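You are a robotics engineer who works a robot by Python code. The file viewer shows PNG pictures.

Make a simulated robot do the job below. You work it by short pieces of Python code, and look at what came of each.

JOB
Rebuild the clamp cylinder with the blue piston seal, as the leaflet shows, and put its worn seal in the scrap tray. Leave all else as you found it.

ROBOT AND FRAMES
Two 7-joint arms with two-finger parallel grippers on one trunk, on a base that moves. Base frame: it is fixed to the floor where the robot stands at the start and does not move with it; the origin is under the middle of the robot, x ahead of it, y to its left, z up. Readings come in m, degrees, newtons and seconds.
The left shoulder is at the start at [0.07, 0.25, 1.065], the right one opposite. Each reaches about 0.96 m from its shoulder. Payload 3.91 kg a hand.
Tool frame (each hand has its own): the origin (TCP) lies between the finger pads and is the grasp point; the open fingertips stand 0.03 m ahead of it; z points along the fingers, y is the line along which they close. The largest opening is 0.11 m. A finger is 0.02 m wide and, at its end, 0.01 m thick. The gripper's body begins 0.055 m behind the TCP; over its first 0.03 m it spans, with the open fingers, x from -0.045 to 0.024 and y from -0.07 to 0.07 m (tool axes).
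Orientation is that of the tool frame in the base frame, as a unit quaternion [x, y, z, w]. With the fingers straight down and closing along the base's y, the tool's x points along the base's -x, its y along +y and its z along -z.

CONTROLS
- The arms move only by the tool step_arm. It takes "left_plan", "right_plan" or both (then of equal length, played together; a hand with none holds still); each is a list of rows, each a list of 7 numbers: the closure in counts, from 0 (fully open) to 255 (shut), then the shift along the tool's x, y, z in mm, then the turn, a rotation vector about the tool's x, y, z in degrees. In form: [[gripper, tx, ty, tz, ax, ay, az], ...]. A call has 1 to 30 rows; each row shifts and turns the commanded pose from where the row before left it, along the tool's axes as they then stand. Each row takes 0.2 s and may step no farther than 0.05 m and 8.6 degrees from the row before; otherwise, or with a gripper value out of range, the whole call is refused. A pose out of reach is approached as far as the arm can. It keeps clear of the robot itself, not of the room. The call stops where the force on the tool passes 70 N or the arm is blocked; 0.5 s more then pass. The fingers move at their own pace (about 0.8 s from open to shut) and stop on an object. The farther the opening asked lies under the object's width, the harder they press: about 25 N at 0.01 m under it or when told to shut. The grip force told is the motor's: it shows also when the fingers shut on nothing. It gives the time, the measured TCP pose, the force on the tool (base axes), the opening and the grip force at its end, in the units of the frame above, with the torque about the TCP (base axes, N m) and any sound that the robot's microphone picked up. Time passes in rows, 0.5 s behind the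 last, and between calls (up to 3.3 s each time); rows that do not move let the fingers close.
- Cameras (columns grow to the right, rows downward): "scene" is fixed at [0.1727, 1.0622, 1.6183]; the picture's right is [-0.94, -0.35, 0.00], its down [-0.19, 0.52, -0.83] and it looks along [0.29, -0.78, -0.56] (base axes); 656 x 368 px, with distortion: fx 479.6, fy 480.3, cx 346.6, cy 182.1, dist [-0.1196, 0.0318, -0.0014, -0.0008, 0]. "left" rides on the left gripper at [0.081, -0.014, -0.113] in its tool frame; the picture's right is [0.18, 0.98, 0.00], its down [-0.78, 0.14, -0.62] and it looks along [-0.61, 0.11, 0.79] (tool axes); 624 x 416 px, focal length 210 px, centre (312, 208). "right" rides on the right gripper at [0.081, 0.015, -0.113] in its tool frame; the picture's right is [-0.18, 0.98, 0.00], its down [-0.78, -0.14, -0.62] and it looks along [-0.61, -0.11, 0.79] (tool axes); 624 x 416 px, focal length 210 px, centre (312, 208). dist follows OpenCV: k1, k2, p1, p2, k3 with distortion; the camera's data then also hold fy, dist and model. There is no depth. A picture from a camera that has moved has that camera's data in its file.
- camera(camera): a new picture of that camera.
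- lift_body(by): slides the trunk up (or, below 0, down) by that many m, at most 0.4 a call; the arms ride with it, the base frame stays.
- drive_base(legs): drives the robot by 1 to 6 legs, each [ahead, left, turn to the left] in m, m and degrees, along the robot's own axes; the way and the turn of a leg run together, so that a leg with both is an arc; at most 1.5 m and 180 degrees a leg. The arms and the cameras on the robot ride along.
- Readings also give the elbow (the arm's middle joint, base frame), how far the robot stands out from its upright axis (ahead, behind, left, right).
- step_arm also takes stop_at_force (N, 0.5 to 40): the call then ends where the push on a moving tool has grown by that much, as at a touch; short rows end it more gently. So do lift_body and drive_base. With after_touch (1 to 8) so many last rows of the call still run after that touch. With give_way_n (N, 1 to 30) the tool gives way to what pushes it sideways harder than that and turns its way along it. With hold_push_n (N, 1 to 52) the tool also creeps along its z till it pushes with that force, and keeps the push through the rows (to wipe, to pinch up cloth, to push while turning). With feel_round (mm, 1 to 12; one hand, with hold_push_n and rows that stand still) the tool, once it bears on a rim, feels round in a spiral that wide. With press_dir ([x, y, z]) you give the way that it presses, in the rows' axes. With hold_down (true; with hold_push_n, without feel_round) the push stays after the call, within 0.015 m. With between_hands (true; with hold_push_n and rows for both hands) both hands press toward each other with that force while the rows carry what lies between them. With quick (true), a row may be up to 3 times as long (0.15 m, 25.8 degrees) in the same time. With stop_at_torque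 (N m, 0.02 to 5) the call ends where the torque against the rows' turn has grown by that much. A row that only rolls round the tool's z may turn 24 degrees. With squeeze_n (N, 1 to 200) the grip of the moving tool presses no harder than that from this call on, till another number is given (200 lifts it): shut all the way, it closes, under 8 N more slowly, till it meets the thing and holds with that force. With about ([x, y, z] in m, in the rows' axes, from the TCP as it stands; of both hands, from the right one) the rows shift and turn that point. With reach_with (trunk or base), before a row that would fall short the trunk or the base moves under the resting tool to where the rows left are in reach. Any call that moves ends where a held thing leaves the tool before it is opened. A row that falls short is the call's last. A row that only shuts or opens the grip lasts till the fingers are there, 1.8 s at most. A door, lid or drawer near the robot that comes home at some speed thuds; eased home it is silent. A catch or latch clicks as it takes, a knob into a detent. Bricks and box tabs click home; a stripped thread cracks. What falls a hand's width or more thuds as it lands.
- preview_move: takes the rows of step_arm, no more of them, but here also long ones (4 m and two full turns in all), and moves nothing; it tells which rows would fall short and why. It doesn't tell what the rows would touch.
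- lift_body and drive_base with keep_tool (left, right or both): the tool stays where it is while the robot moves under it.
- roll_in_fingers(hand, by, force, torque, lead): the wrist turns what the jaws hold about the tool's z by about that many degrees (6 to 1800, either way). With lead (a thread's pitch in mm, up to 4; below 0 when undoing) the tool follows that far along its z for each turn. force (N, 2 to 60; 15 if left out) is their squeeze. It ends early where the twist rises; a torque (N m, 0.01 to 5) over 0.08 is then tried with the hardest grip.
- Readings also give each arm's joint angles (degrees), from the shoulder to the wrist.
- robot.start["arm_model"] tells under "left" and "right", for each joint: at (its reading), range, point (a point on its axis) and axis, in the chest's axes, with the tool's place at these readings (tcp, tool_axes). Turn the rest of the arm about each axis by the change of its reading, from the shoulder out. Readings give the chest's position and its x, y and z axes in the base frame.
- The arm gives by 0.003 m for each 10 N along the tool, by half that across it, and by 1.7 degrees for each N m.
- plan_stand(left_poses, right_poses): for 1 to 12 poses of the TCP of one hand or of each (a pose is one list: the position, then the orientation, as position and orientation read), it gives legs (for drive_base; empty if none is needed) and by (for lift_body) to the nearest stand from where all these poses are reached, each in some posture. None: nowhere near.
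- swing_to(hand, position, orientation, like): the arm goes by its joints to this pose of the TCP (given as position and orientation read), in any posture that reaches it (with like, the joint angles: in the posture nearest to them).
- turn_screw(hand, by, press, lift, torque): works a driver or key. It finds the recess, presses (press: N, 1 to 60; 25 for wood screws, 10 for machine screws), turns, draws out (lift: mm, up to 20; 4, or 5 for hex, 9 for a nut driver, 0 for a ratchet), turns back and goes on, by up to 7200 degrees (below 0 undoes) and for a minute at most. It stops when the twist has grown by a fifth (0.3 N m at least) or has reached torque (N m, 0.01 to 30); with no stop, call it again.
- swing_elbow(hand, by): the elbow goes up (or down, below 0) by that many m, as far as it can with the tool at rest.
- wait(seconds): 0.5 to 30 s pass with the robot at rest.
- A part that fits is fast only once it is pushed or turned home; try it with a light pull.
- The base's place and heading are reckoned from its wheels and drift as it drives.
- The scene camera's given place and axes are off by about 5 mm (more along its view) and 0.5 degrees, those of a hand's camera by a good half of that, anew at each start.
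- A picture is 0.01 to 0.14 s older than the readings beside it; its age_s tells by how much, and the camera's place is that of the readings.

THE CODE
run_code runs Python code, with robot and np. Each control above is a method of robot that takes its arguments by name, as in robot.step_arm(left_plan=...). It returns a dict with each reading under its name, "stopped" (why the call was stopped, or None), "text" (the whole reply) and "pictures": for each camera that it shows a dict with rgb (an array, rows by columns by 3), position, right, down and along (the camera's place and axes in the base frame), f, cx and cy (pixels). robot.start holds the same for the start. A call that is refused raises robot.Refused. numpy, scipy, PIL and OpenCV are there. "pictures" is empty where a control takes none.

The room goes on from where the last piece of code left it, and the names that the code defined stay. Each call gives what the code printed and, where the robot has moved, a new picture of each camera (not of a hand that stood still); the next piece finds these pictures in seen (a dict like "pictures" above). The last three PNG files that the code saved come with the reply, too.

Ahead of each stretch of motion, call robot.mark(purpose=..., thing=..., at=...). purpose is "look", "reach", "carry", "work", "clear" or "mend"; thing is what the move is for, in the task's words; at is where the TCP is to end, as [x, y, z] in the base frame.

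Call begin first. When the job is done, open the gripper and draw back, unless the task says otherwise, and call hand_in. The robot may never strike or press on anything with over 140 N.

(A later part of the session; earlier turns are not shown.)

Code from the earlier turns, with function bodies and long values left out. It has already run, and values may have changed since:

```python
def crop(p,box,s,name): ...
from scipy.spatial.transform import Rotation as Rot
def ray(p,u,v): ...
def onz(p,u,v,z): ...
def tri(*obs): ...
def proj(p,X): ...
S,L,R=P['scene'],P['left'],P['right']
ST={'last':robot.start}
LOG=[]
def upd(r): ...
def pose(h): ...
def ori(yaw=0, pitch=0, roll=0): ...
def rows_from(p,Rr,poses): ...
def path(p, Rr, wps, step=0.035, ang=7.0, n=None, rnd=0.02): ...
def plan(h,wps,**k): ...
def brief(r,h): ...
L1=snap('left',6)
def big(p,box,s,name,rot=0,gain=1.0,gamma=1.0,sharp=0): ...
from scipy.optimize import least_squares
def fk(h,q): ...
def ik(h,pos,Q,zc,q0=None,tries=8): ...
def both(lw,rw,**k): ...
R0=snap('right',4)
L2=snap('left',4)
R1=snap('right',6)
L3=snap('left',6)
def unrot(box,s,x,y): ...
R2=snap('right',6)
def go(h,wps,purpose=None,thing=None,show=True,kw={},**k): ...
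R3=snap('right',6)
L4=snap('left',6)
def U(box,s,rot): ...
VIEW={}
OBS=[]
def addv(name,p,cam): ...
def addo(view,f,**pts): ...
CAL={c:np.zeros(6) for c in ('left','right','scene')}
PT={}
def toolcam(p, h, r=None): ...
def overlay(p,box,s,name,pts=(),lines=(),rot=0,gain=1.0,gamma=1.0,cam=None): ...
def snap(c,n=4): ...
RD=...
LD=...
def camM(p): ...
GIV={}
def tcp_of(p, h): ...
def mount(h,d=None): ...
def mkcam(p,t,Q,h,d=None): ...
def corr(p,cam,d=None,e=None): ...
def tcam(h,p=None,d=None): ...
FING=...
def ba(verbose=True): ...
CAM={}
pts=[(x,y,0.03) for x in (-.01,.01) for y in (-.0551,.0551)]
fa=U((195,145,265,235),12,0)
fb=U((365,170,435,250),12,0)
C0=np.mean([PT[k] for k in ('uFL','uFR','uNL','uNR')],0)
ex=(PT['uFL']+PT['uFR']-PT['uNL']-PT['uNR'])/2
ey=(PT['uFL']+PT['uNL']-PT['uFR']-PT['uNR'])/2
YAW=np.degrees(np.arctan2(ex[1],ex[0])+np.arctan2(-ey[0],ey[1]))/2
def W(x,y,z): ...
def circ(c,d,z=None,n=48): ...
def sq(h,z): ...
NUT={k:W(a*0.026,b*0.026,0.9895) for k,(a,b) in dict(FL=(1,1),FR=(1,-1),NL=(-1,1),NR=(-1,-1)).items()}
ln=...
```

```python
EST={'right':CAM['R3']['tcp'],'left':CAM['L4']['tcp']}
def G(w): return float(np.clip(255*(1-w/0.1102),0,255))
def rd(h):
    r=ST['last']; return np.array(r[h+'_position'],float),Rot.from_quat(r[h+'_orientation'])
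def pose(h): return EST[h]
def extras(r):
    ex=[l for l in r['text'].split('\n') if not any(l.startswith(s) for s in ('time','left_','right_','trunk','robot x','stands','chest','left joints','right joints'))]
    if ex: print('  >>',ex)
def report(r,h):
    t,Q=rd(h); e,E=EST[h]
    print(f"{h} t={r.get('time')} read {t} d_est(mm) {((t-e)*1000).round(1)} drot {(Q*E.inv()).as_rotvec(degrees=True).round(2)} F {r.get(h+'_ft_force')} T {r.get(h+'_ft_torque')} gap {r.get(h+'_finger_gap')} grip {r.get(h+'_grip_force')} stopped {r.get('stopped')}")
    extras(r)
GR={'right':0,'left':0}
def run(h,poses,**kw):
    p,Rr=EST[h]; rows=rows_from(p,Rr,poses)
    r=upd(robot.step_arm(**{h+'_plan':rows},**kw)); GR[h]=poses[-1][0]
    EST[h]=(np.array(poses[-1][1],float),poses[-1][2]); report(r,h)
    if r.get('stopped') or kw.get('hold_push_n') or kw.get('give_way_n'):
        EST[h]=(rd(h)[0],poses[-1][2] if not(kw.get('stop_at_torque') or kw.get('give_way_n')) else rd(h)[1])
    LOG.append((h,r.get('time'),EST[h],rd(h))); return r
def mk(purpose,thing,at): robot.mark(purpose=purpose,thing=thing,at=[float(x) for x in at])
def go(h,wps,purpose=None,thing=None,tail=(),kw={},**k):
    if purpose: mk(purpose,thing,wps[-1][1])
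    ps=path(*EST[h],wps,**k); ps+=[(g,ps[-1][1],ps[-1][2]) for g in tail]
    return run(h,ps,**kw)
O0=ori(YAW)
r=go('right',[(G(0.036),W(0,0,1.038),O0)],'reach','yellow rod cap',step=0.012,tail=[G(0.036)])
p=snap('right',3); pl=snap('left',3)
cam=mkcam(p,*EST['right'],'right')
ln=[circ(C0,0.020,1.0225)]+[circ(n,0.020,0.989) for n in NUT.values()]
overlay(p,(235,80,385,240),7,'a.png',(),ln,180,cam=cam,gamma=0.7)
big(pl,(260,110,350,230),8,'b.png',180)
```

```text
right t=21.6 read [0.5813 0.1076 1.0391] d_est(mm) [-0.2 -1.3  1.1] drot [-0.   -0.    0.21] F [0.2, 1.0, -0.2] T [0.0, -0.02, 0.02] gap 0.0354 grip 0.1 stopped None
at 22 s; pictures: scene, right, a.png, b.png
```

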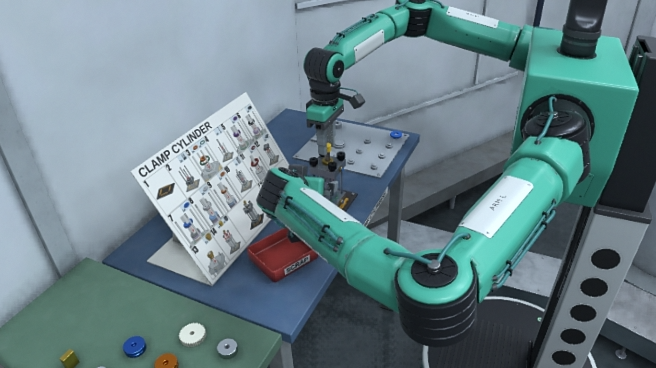

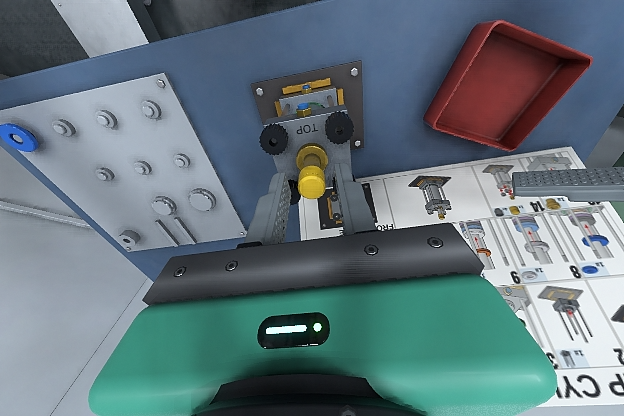

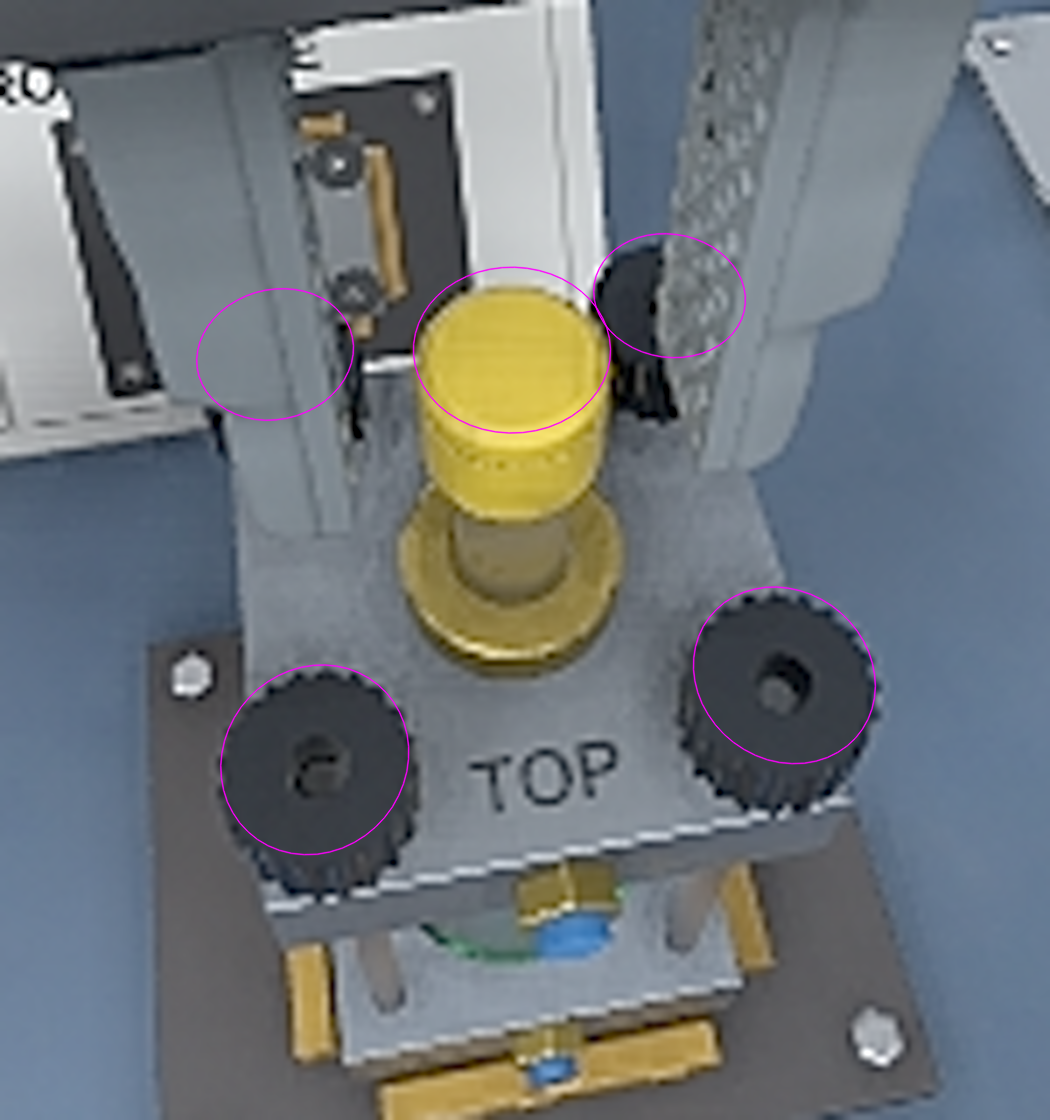

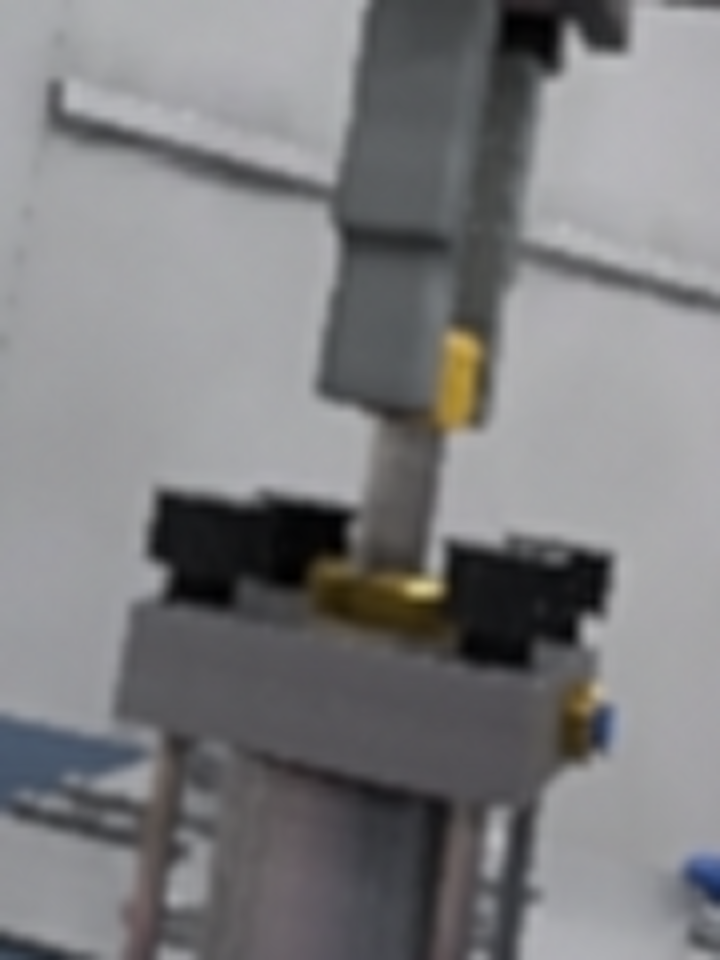

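```python
def blob(p,uv,rad=5,dark=False):
    g=p['rgb'].astype(float).mean(2); u,v=uv
    for it in range(4):
        yy,xx=np.mgrid[int(v)-rad-1:int(v)+rad+3,int(u)-rad-1:int(u)+rad+3]
        if yy.min()<0 or xx.min()<0 or yy.max()>=g.shape[0] or xx.max()>=g.shape[1]: return None
        a=g[yy,xx]*(-1 if dark else 1); m=(xx-u)**2+(yy-v)**2<=rad*rad
        lo=np.percentile(a[m],30); hi=a[m].max(); w=np.clip((a-lo)/(hi-lo+1e-6)-0.2,0,0.4)*m
        u,v=(w*xx).sum()/w.sum(),(w*yy).sum()/w.sum()
    return u,v
def pnp(p,h,obs,t0=None,Q0=None,sp=0.001,sr=0.15,su=0.25):
    if t0 is None: t0,Q0=EST[h]
    X=np.array([PT[k] if isinstance(k,str) else k for k,_ in obs]); uv=np.array([o for _,o in obs])
    def f(e): return np.r_[(proj(mkcam(p,t0+e[:3],Rot.from_rotvec(e[3:])*Q0,h),X)-uv).ravel()/su,e[:3]/sp,e[3:]/np.radians(sr)]
    o=least_squares(f,np.zeros(6),loss='soft_l1',f_scale=2,x_scale=1e-3); e=o.x
    sd=np.sqrt(np.diag(np.linalg.inv(o.jac.T@o.jac)))
    print('pnp d(mm)',(e[:3]*1000).round(2),'drot',np.degrees(e[3:]).round(2),'sd',(sd[:3]*1000).round(2),'res',(o.fun[:-6]*su).round(1))
    return t0+e[:3],Rot.from_rotvec(e[3:])*Q0
f=U((235,80,385,240),7,1)
cam=mkcam(p,*EST['right'],'right')
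obs=[('uNL',f(322,766)),('uNR',f(783,683))]+[(k,blob(p,proj(cam,PT[k])[0],4)) for k in ('nFL','nNR','nNL')]+[('bFL',f(1000,44))]
print(obs)
tq=pnp(p,'right',obs); print(tcp_of(p,'right')[0]-EST['right'][0])
R4=p; addv('R4',p,'right')
for k,o in obs: OBS.append(('R4',k,*o))
cam=mkcam(p,*tq,'right'); print(onz(cam,*f(513,362),1.0215),onz(cam,*f(513,362),1.020))
```

```text
[('uNL', (338.42857142857144, 130.0)), ('uNR', (272.57142857142856, 141.85714285714286)), ('nFL', (np.float64(357.0791239362531), np.float64(142.88378247501285))), ('nNR', (np.float64(259.0342759212486), np.float64(90.58040559352568))), ('nNL', (np.float64(353.6774847858833), np.float64(70.51785871176598))), ('bFL', (241.57142857142858, 233.14285714285714))]
pnp d(mm) [0.81 0.15 1.54] drot [ 0.06 -0.09  0.13] sd [0.23 0.2  0.48] res [ 0.2  0.3 -0.3 -0.3 -0.  -0.3 -0.1 -0.1  0.1  0.2  0.3  0.2]
[ 0.0003 -0.0005  0.0016]
[0.582  0.109  1.0215] [0.583  0.1088 1.02  ]
at 22 s; pictures: none, as the robot has not moved
```

```python
EST['right']=tq
t,Q=EST['right']
mk('reach','yellow rod cap',t)
r=run('right',[(255,t,Q)])
GRASP={'cap':(t.copy(),Q)}
r=go('right',[(255,t+[0,0,0.012],Q)],'work','yellow rod cap',step=0.003,kw=dict(stop_at_force=12))
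p=snap('right',2); pl=snap('left',3)
big(p,(235,80,385,240),6,'a.png',180); big(pl,(250,20,360,230),6,'b.png',180)
```

```text
right t=22.4 read [0.5824 0.1084 1.0377] d_est(mm) [ 0.1 -0.7 -1.8] drot [-0.06  0.21  0.19] F [-0.5, 0.2, 0.3] T [-0.01, 0.0, 0.0] gap 0.0193 grip 24.8 stopped None
right t=24.0 read [0.5822 0.1087 1.0508] d_est(mm) [-0.1 -0.4 -0.7] drot [-0.06  0.21  0.07] F [-0.2, -0.2, -2.3] T [-0.01, 0.0, 0.04] gap 0.0193 grip 25.4 stopped None
at 24 s; pictures: scene, right, a.png, b.png
```

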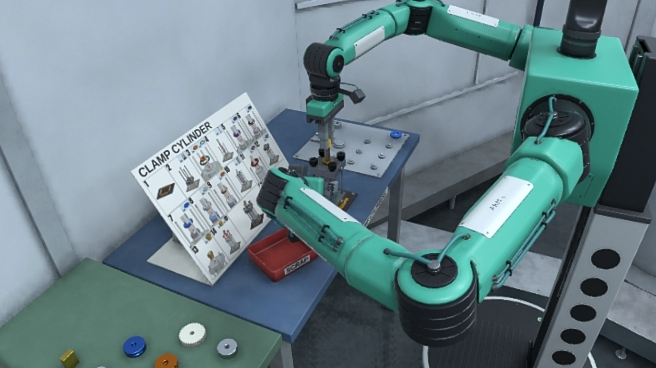

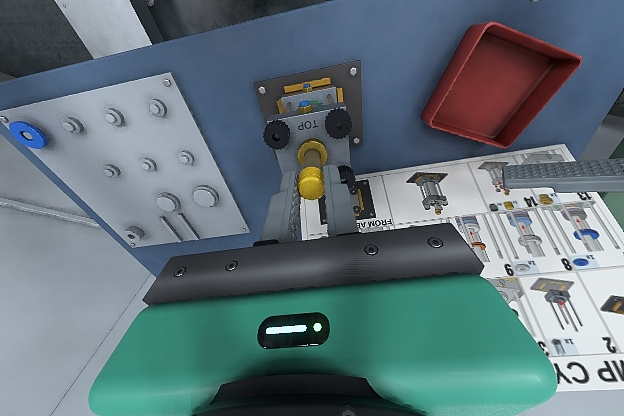

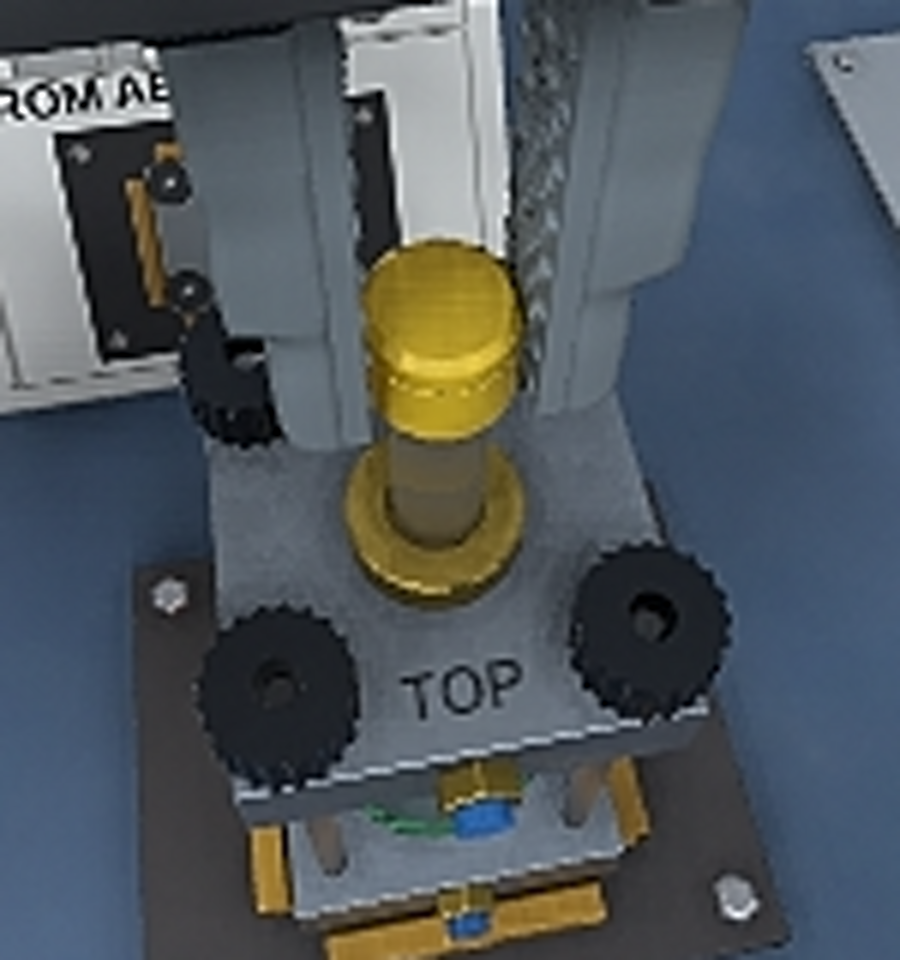

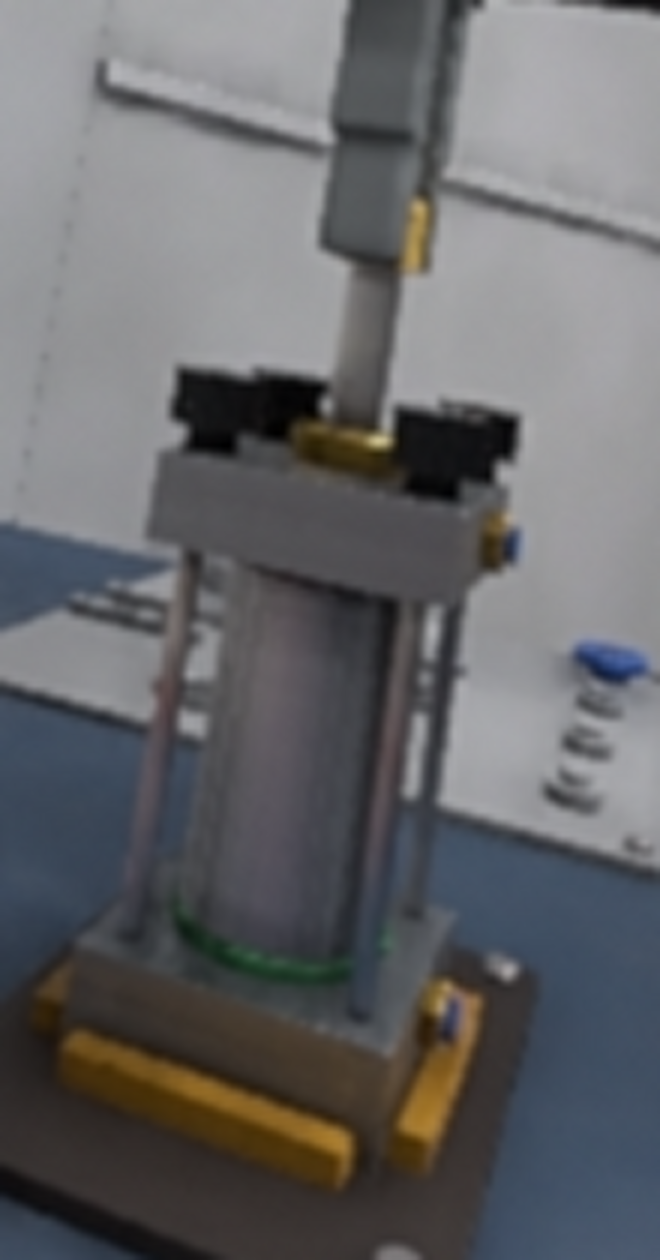

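```python
t,Q=EST['right']
r=go('right',[(255,t+[0,0,0.017],Q)],'work','yellow rod cap',step=0.004,kw=dict(stop_at_force=3),tail=[255,255,255])
p=snap('right',2); pl=snap('left',3)
big(p,(235,80,385,240),6,'a.png',180); big(pl,(250,20,360,230),6,'b.png',180)
```

```text
right t=26.1 read [0.5817 0.1083 1.0661] d_est(mm) [-0.6 -0.8 -2.4] drot [-0.06  0.32 -0.04] F [-0.2, 1.1, -3.8] T [0.02, 0.0, 0.01] gap 0.0193 grip 25.0 stopped stopped in row 7 (right hand): the force on the tool changed by as much as was asked; the commanded pose now lies on the row's line, as far along as the tool got
  >> ["stopped in row 7 (right hand): the force on the tool changed by as much as was asked; the commanded pose now lies on the row's line, as far along as the tool got"]
at 26 s; pictures: scene, right, a.png, b.png
```

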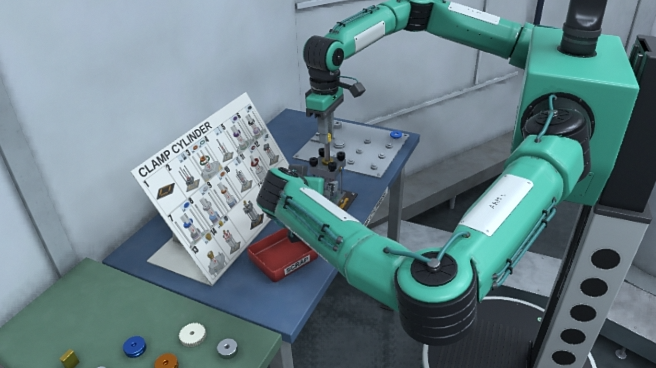

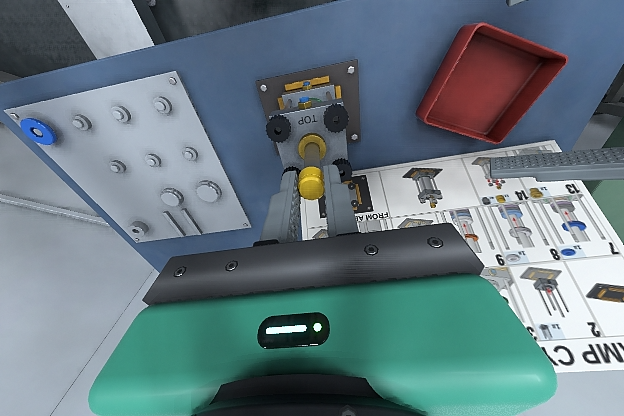

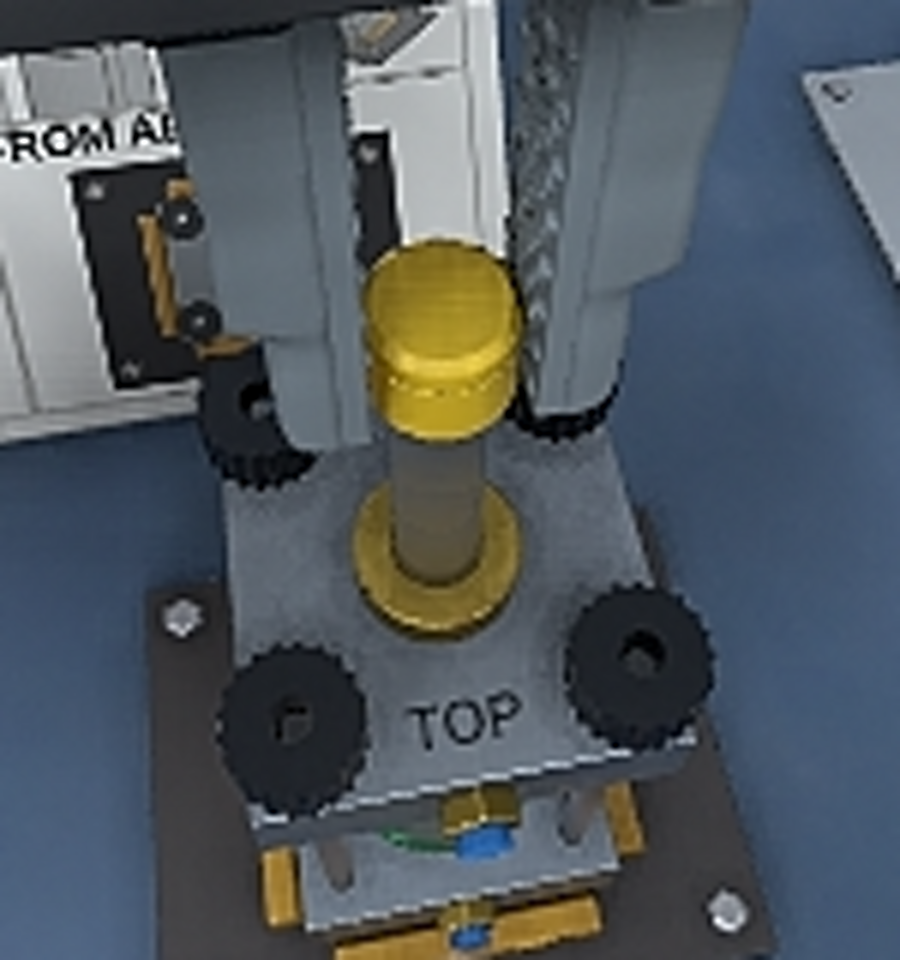

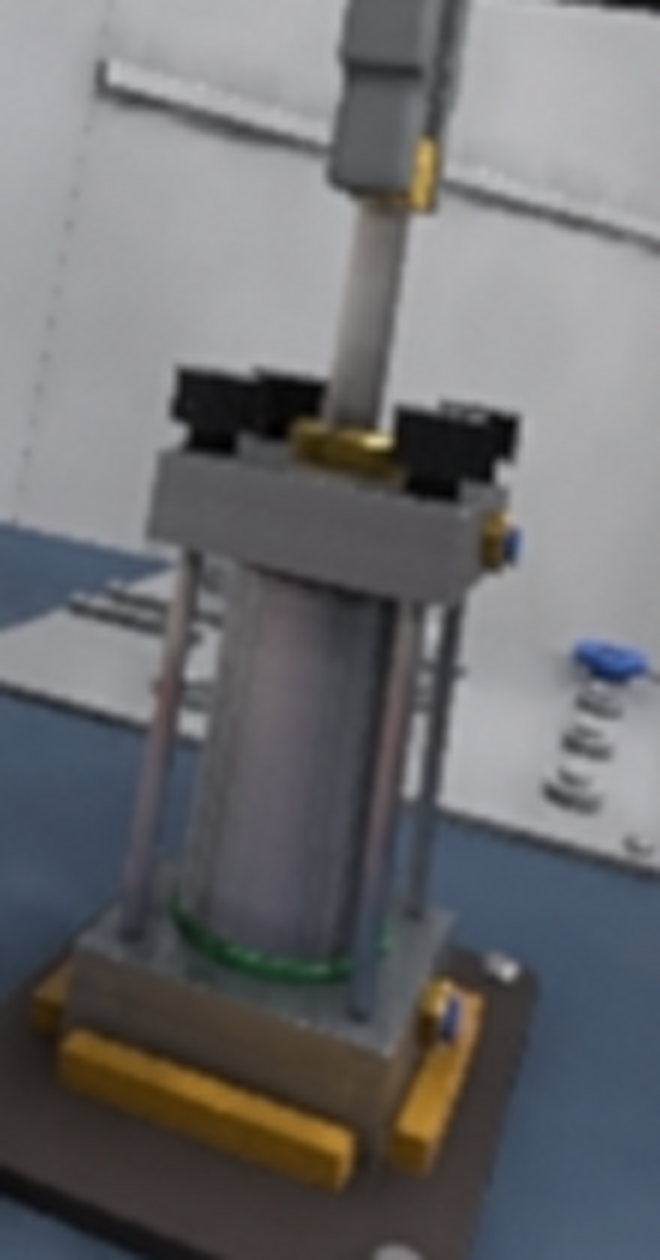

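```python
EST['right']=(np.array([0.5823,0.109,1.0665]),EST['right'][1])
OL=ori(YAW-90,75)
gp=W(0,0,1.015); tl=gp-0.024*OL.apply([0,0,1])
wps=[(G(0.03),tl-0.06*OL.apply([0,0,1]),OL),(G(0.03),tl,OL)]
ps=path(*EST['left'],wps,step=0.022); print(tl,len(ps))
pv=robot.preview_move(left_plan=rows_from(*EST['left'],ps))['text']; print(pv)
if 'every row' in pv:
    mk('reach','piston rod',tl); r=run('left',ps)
    p=snap('right',3); pl=snap('left',3)
    big(p,(235,80,405,240),6,'a.png',180); big(pl,(230,60,400,240),6,'b.png',180)
```

```text
[0.5827 0.1321 1.0212] 9
every row is in reach
left t=28.9 read [0.583  0.131  1.0231] d_est(mm) [ 0.3 -1.1  1.9] drot [-0.34 -0.01  0.12] F [0.0, 0.2, -0.2] T [0.01, -0.02, -0.02] gap 0.0295 grip 0.1 stopped None
at 29 s; pictures: scene, left, a.png, b.png
```

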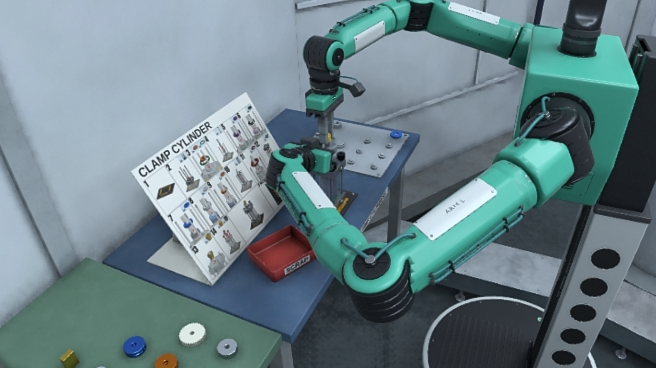

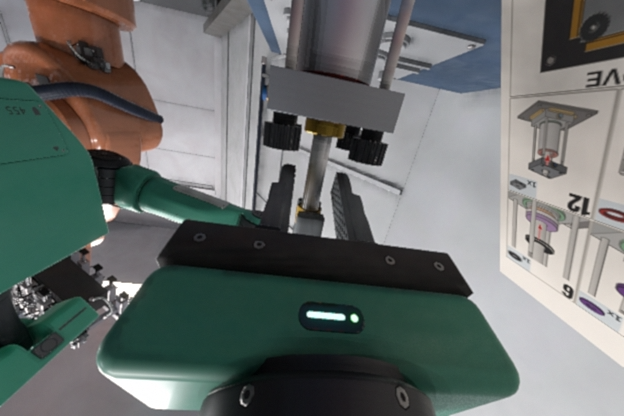

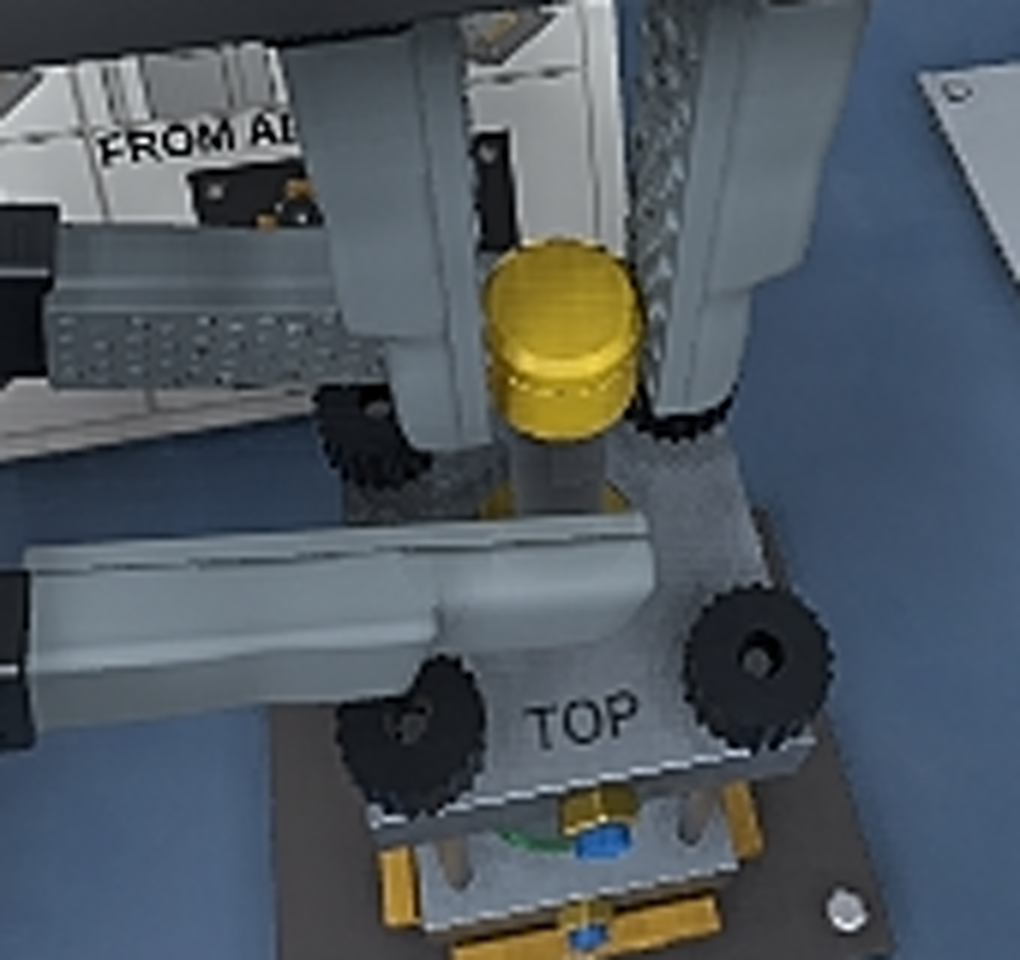

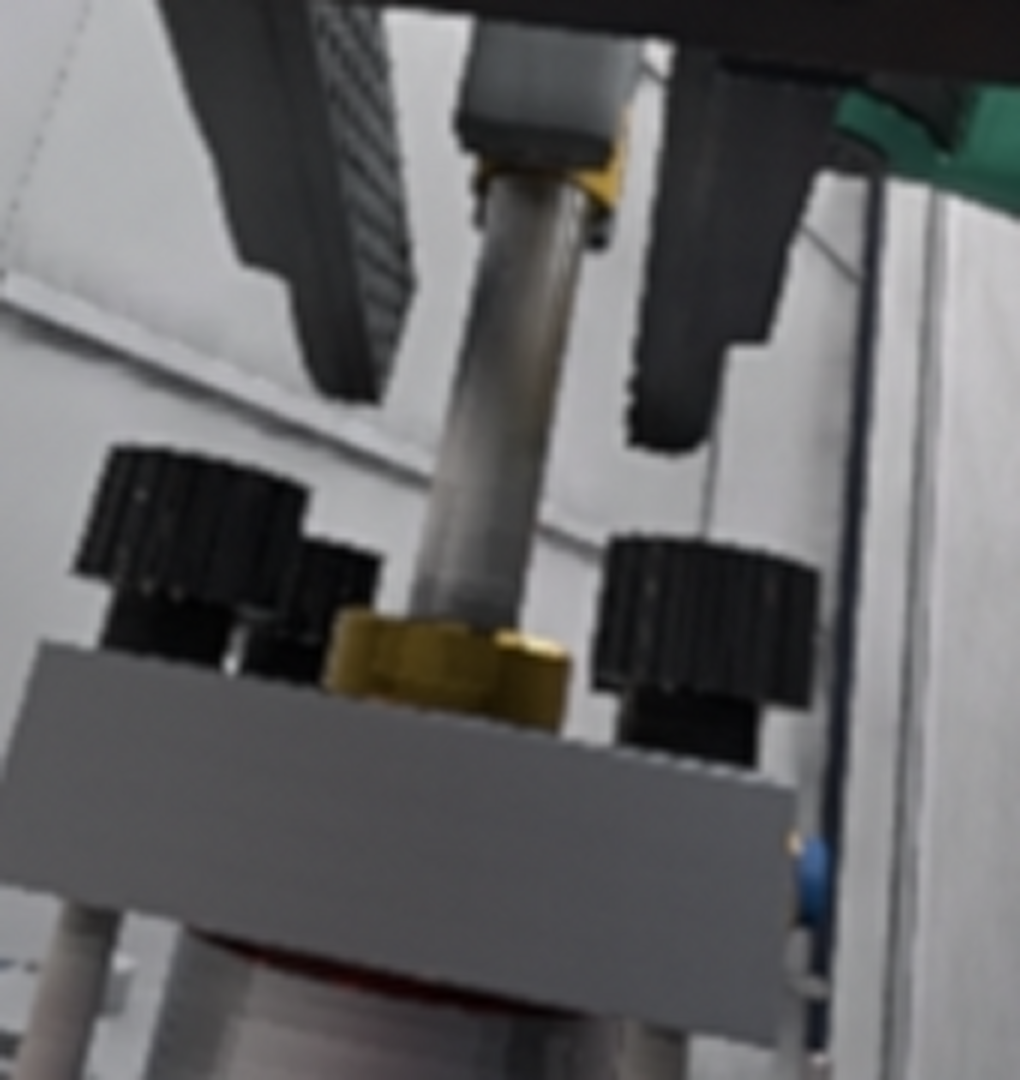

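```python
t,Q=EST['left']; mk('work','piston rod',t)
r=run('left',[(255,t,Q)])
t,Q=EST['right']
r=go('right',[(255,t+[0,0,0.022],Q)],'work','yellow rod cap',step=0.003,kw=dict(stop_at_force=25))
print(r['left_ft_force'],r['left_position'])
p=snap('right',2); pl=snap('left',3)
big(p,(235,80,405,240),6,'a.png',180); big(pl,(230,60,400,240),6,'b.png',180)
```

```text
left t=29.5 read [0.5818 0.1316 1.0228] d_est(mm) [-0.9 -0.5  1.6] drot [-0.41  0.06  0.07] F [0.1, 0.3, 0.0] T [0.02, 0.0, 0.04] gap 0.0134 grip 24.9 stopped None
right t=31.6 read [0.5815 0.1089 1.0885] d_est(mm) [-0.8 -0.1  0. ] drot [-0.17  0.21  0.19] F [0.9, -0.8, 0.3] T [0.04, -0.03, -0.01] gap 0.0193 grip 25.3 stopped None
  >> ['heard: pop']
[0.2, -0.3, -0.8] [0.5815, 0.1311, 1.0227]
at 32 s; pictures: scene, right, left, a.png, b.png
```

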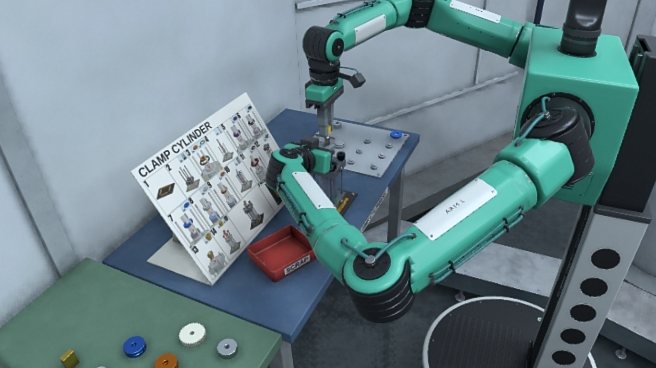

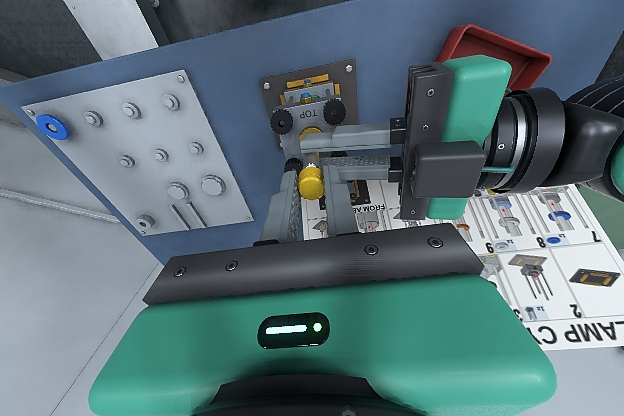

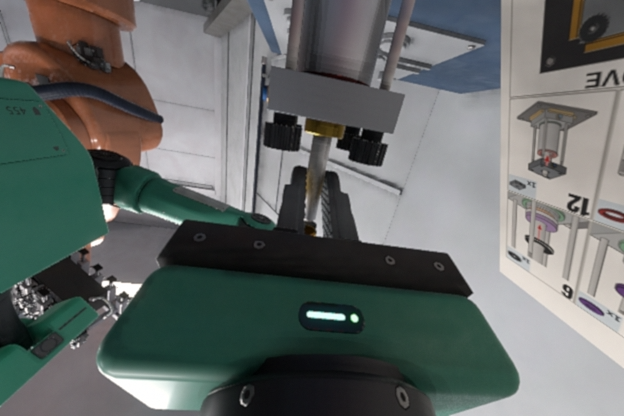

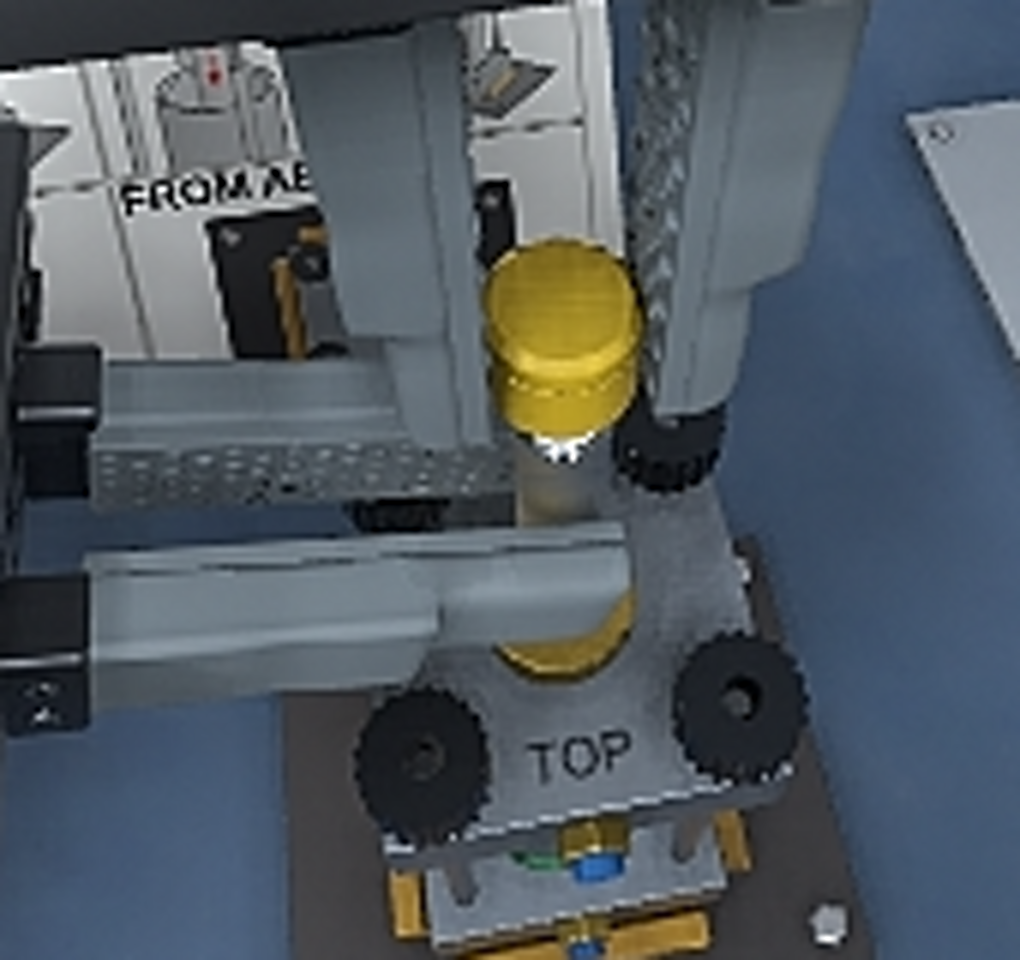

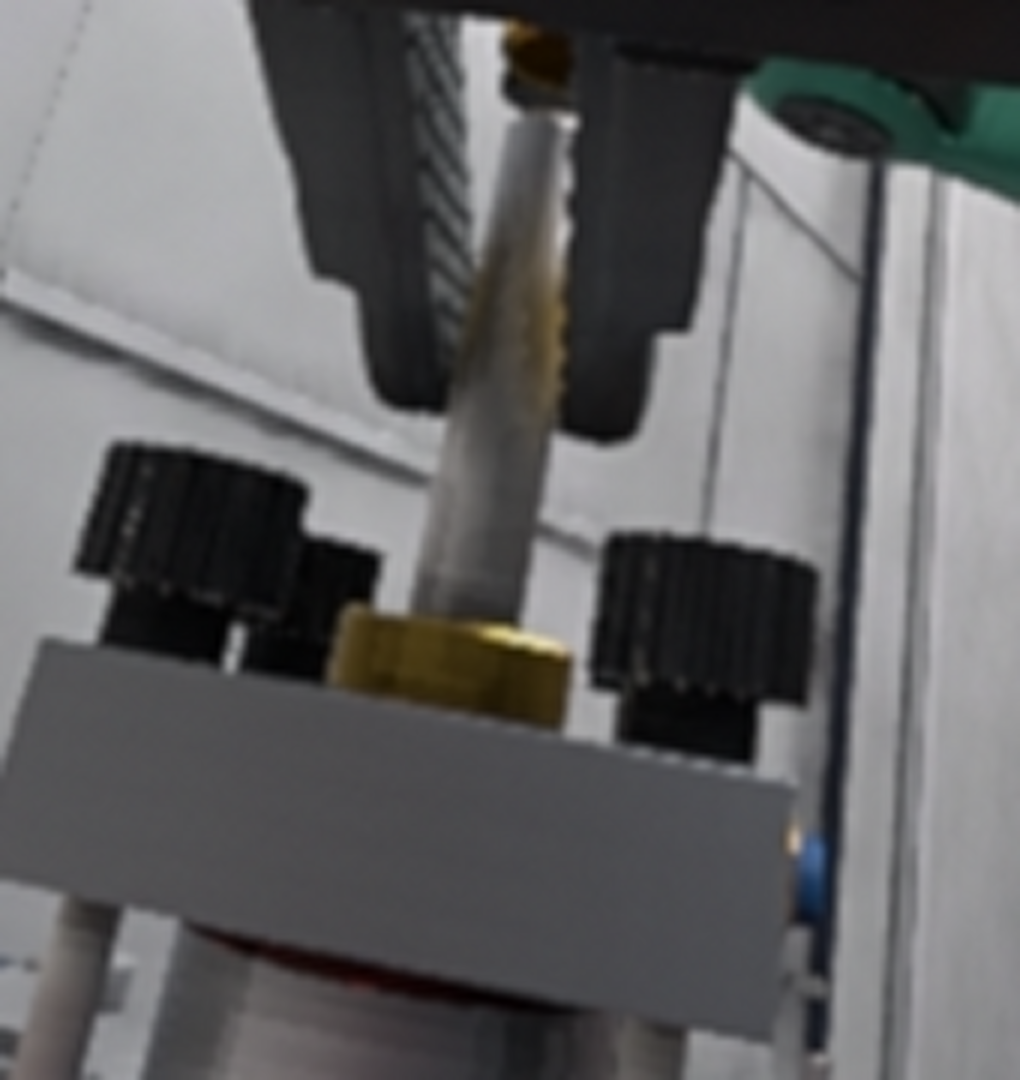

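```python
def run2(lp,rp,**kw):
    n=max(len(lp),len(rp)); lp=lp+[lp[-1]]*(n-len(lp)); rp=rp+[rp[-1]]*(n-len(rp))
    r=upd(robot.step_arm(left_plan=rows_from(*EST['left'],lp),right_plan=rows_from(*EST['right'],rp),**kw))
    for h,ps in (('left',lp),('right',rp)):
        GR[h]=ps[-1][0]; EST[h]=(np.array(ps[-1][1],float),ps[-1][2]); report(r,h)
        if r.get('stopped'): EST[h]=rd(h)
    return r
ZB=0.843
def Mspot(y): return np.array([0.5948+0.032+(y+0.1012)*0.0536,y,ZB])
SPOT={'cap':Mspot(-0.09),'n1':Mspot(-0.135),'n2':Mspot(-0.18),'n3':Mspot(-0.225),'n4':Mspot(-0.27)}
t,Q=EST['right']; tl,QL=EST['left']
s=SPOT['cap']
rp=path(t,Q,[(255,t+[0.005,-0.03,0.008],Q),(255,s+[0,0.03,0.14],O0),(255,s+[0,0,0.07],O0),(255,s+[0,0,0.043],O0)],step=0.028,rnd=0.04)
lp=path(tl,QL,[(255,tl-[0,0,0.0195],QL)],n=7)
mk('carry','yellow rod cap',s+[0,0,0.034])
r=run2(lp,rp)
p=snap('right',2); pl=snap('left',2)
big(p,(215,80,405,240),6,'a.png',180); big(pl,(230,60,400,240),6,'b.png',180)
```

```text
left t=34.7 read [0.5813 0.1321 1.0038] d_est(mm) [-1.4  0.   2.1] drot [-0.23  0.1   0.14] F [0.2, 0.1, 0.0] T [0.03, -0.03, 0.01] gap 0.0133 grip 24.8 stopped None
right t=34.7 read [ 0.626  -0.0913  0.8877] d_est(mm) [-1.4 -1.3  1.7] drot [-0.11  0.12  0.32] F [0.4, -0.2, 0.5] T [0.0, 0.03, 0.03] gap 0.0193 grip 24.9 stopped None
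at 35 s; pictures: scene, right, left, a.png, b.png
```

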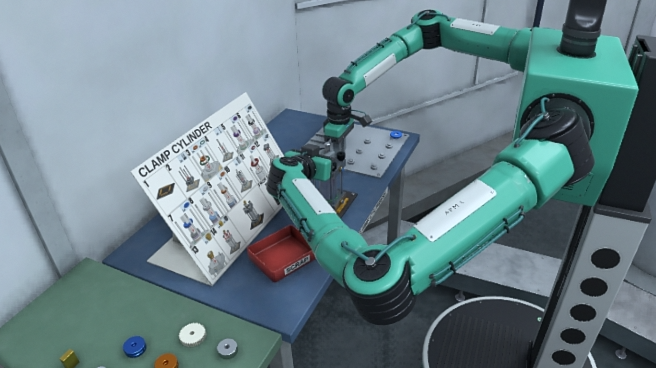

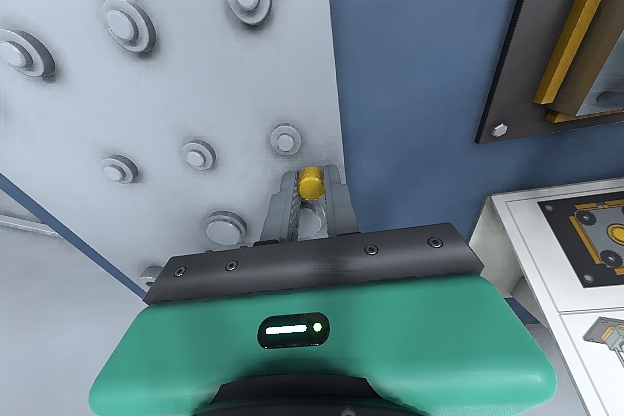

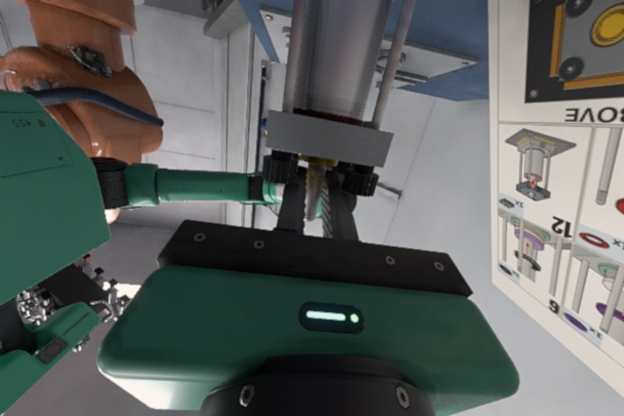

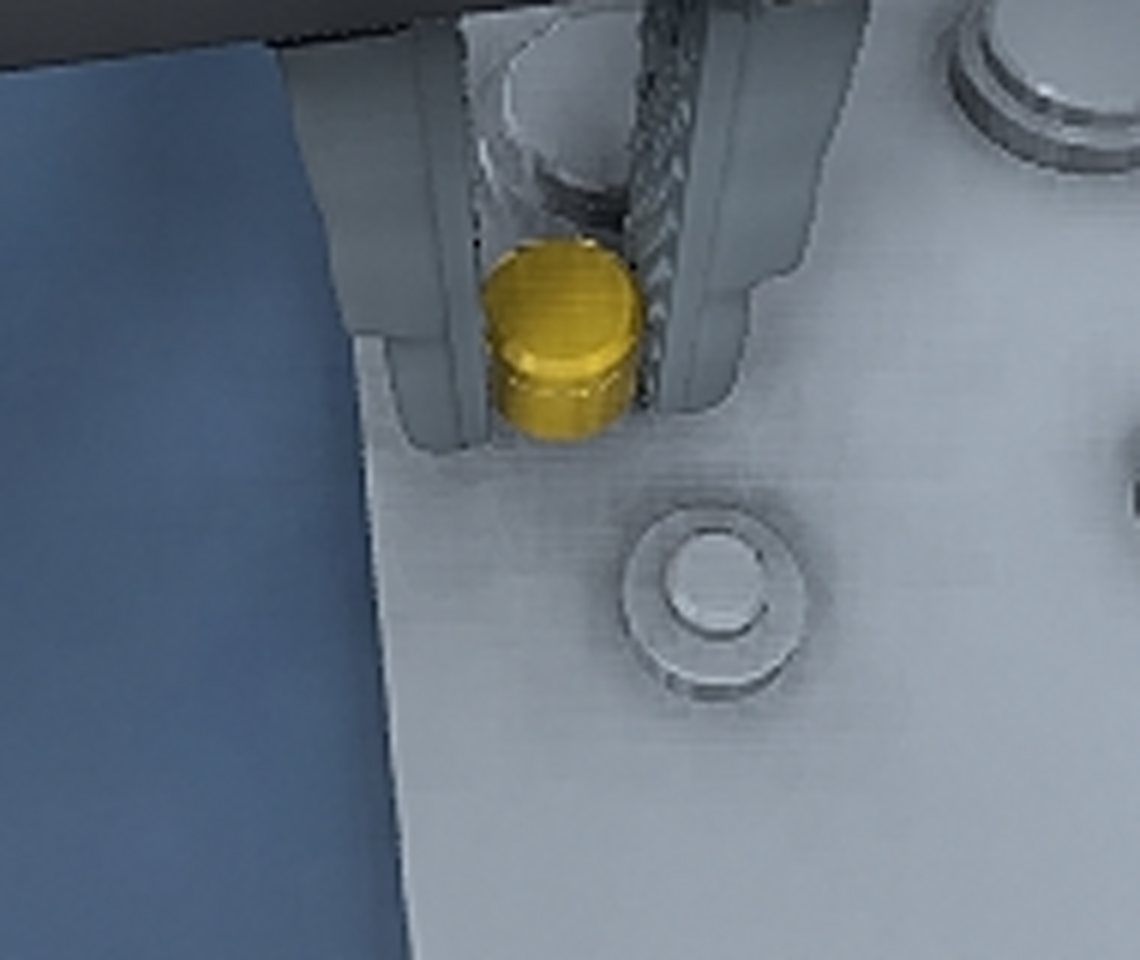

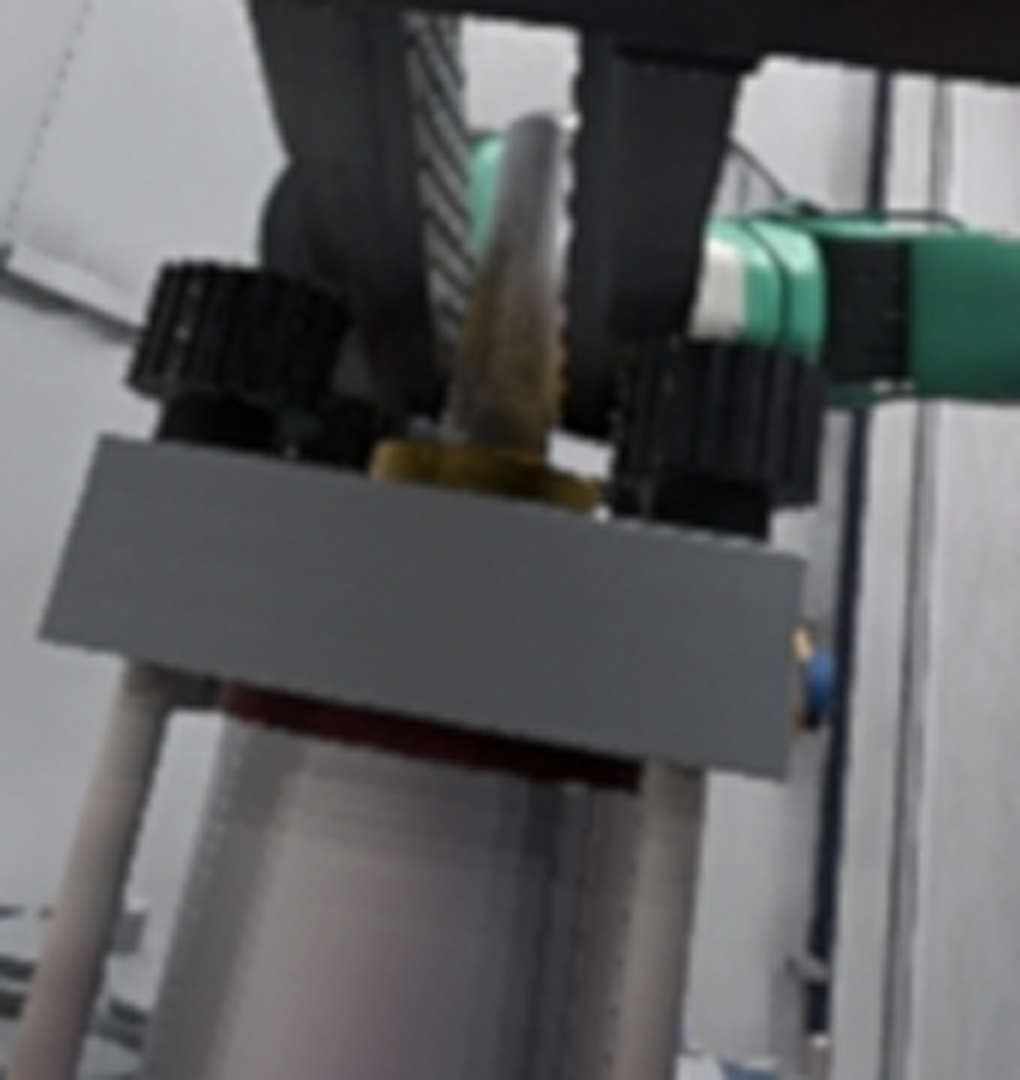

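```python
R5=p; R5['est']=EST['right']
def setdown(h,dz,thing,F=3,step=0.003):
    t,Q=EST[h]
    r=go(h,[(GR[h],t-[0,0,dz],Q)],'carry',thing,step=step,kw=dict(stop_at_force=F))
    if r.get('stopped'): EST[h]=(np.r_[t[:2],rd(h)[0][2]],Q)
    return r
r=setdown('right',0.015,'yellow rod cap')
PARK={'cap':EST['right']}
print(EST['right'][0])
```

```text
right t=36.6 read [ 0.6261 -0.0897  0.8775] d_est(mm) [-1.3  0.3  6.5] drot [-0.11  0.12  0.32] F [0.0, -0.3, 0.7] T [0.04, 0.0, 0.0] gap 0.0193 grip 24.6 stopped stopped in row 7 (right hand): the force on the tool changed by as much as was asked; the commanded pose now lies on the row's line, as far along as the tool got
  >> ["stopped in row 7 (right hand): the force on the tool changed by as much as was asked; the commanded pose now lies on the row's line, as far along as the tool got"]
[ 0.6274 -0.09    0.8775]
at 37 s; pictures: scene, right
```

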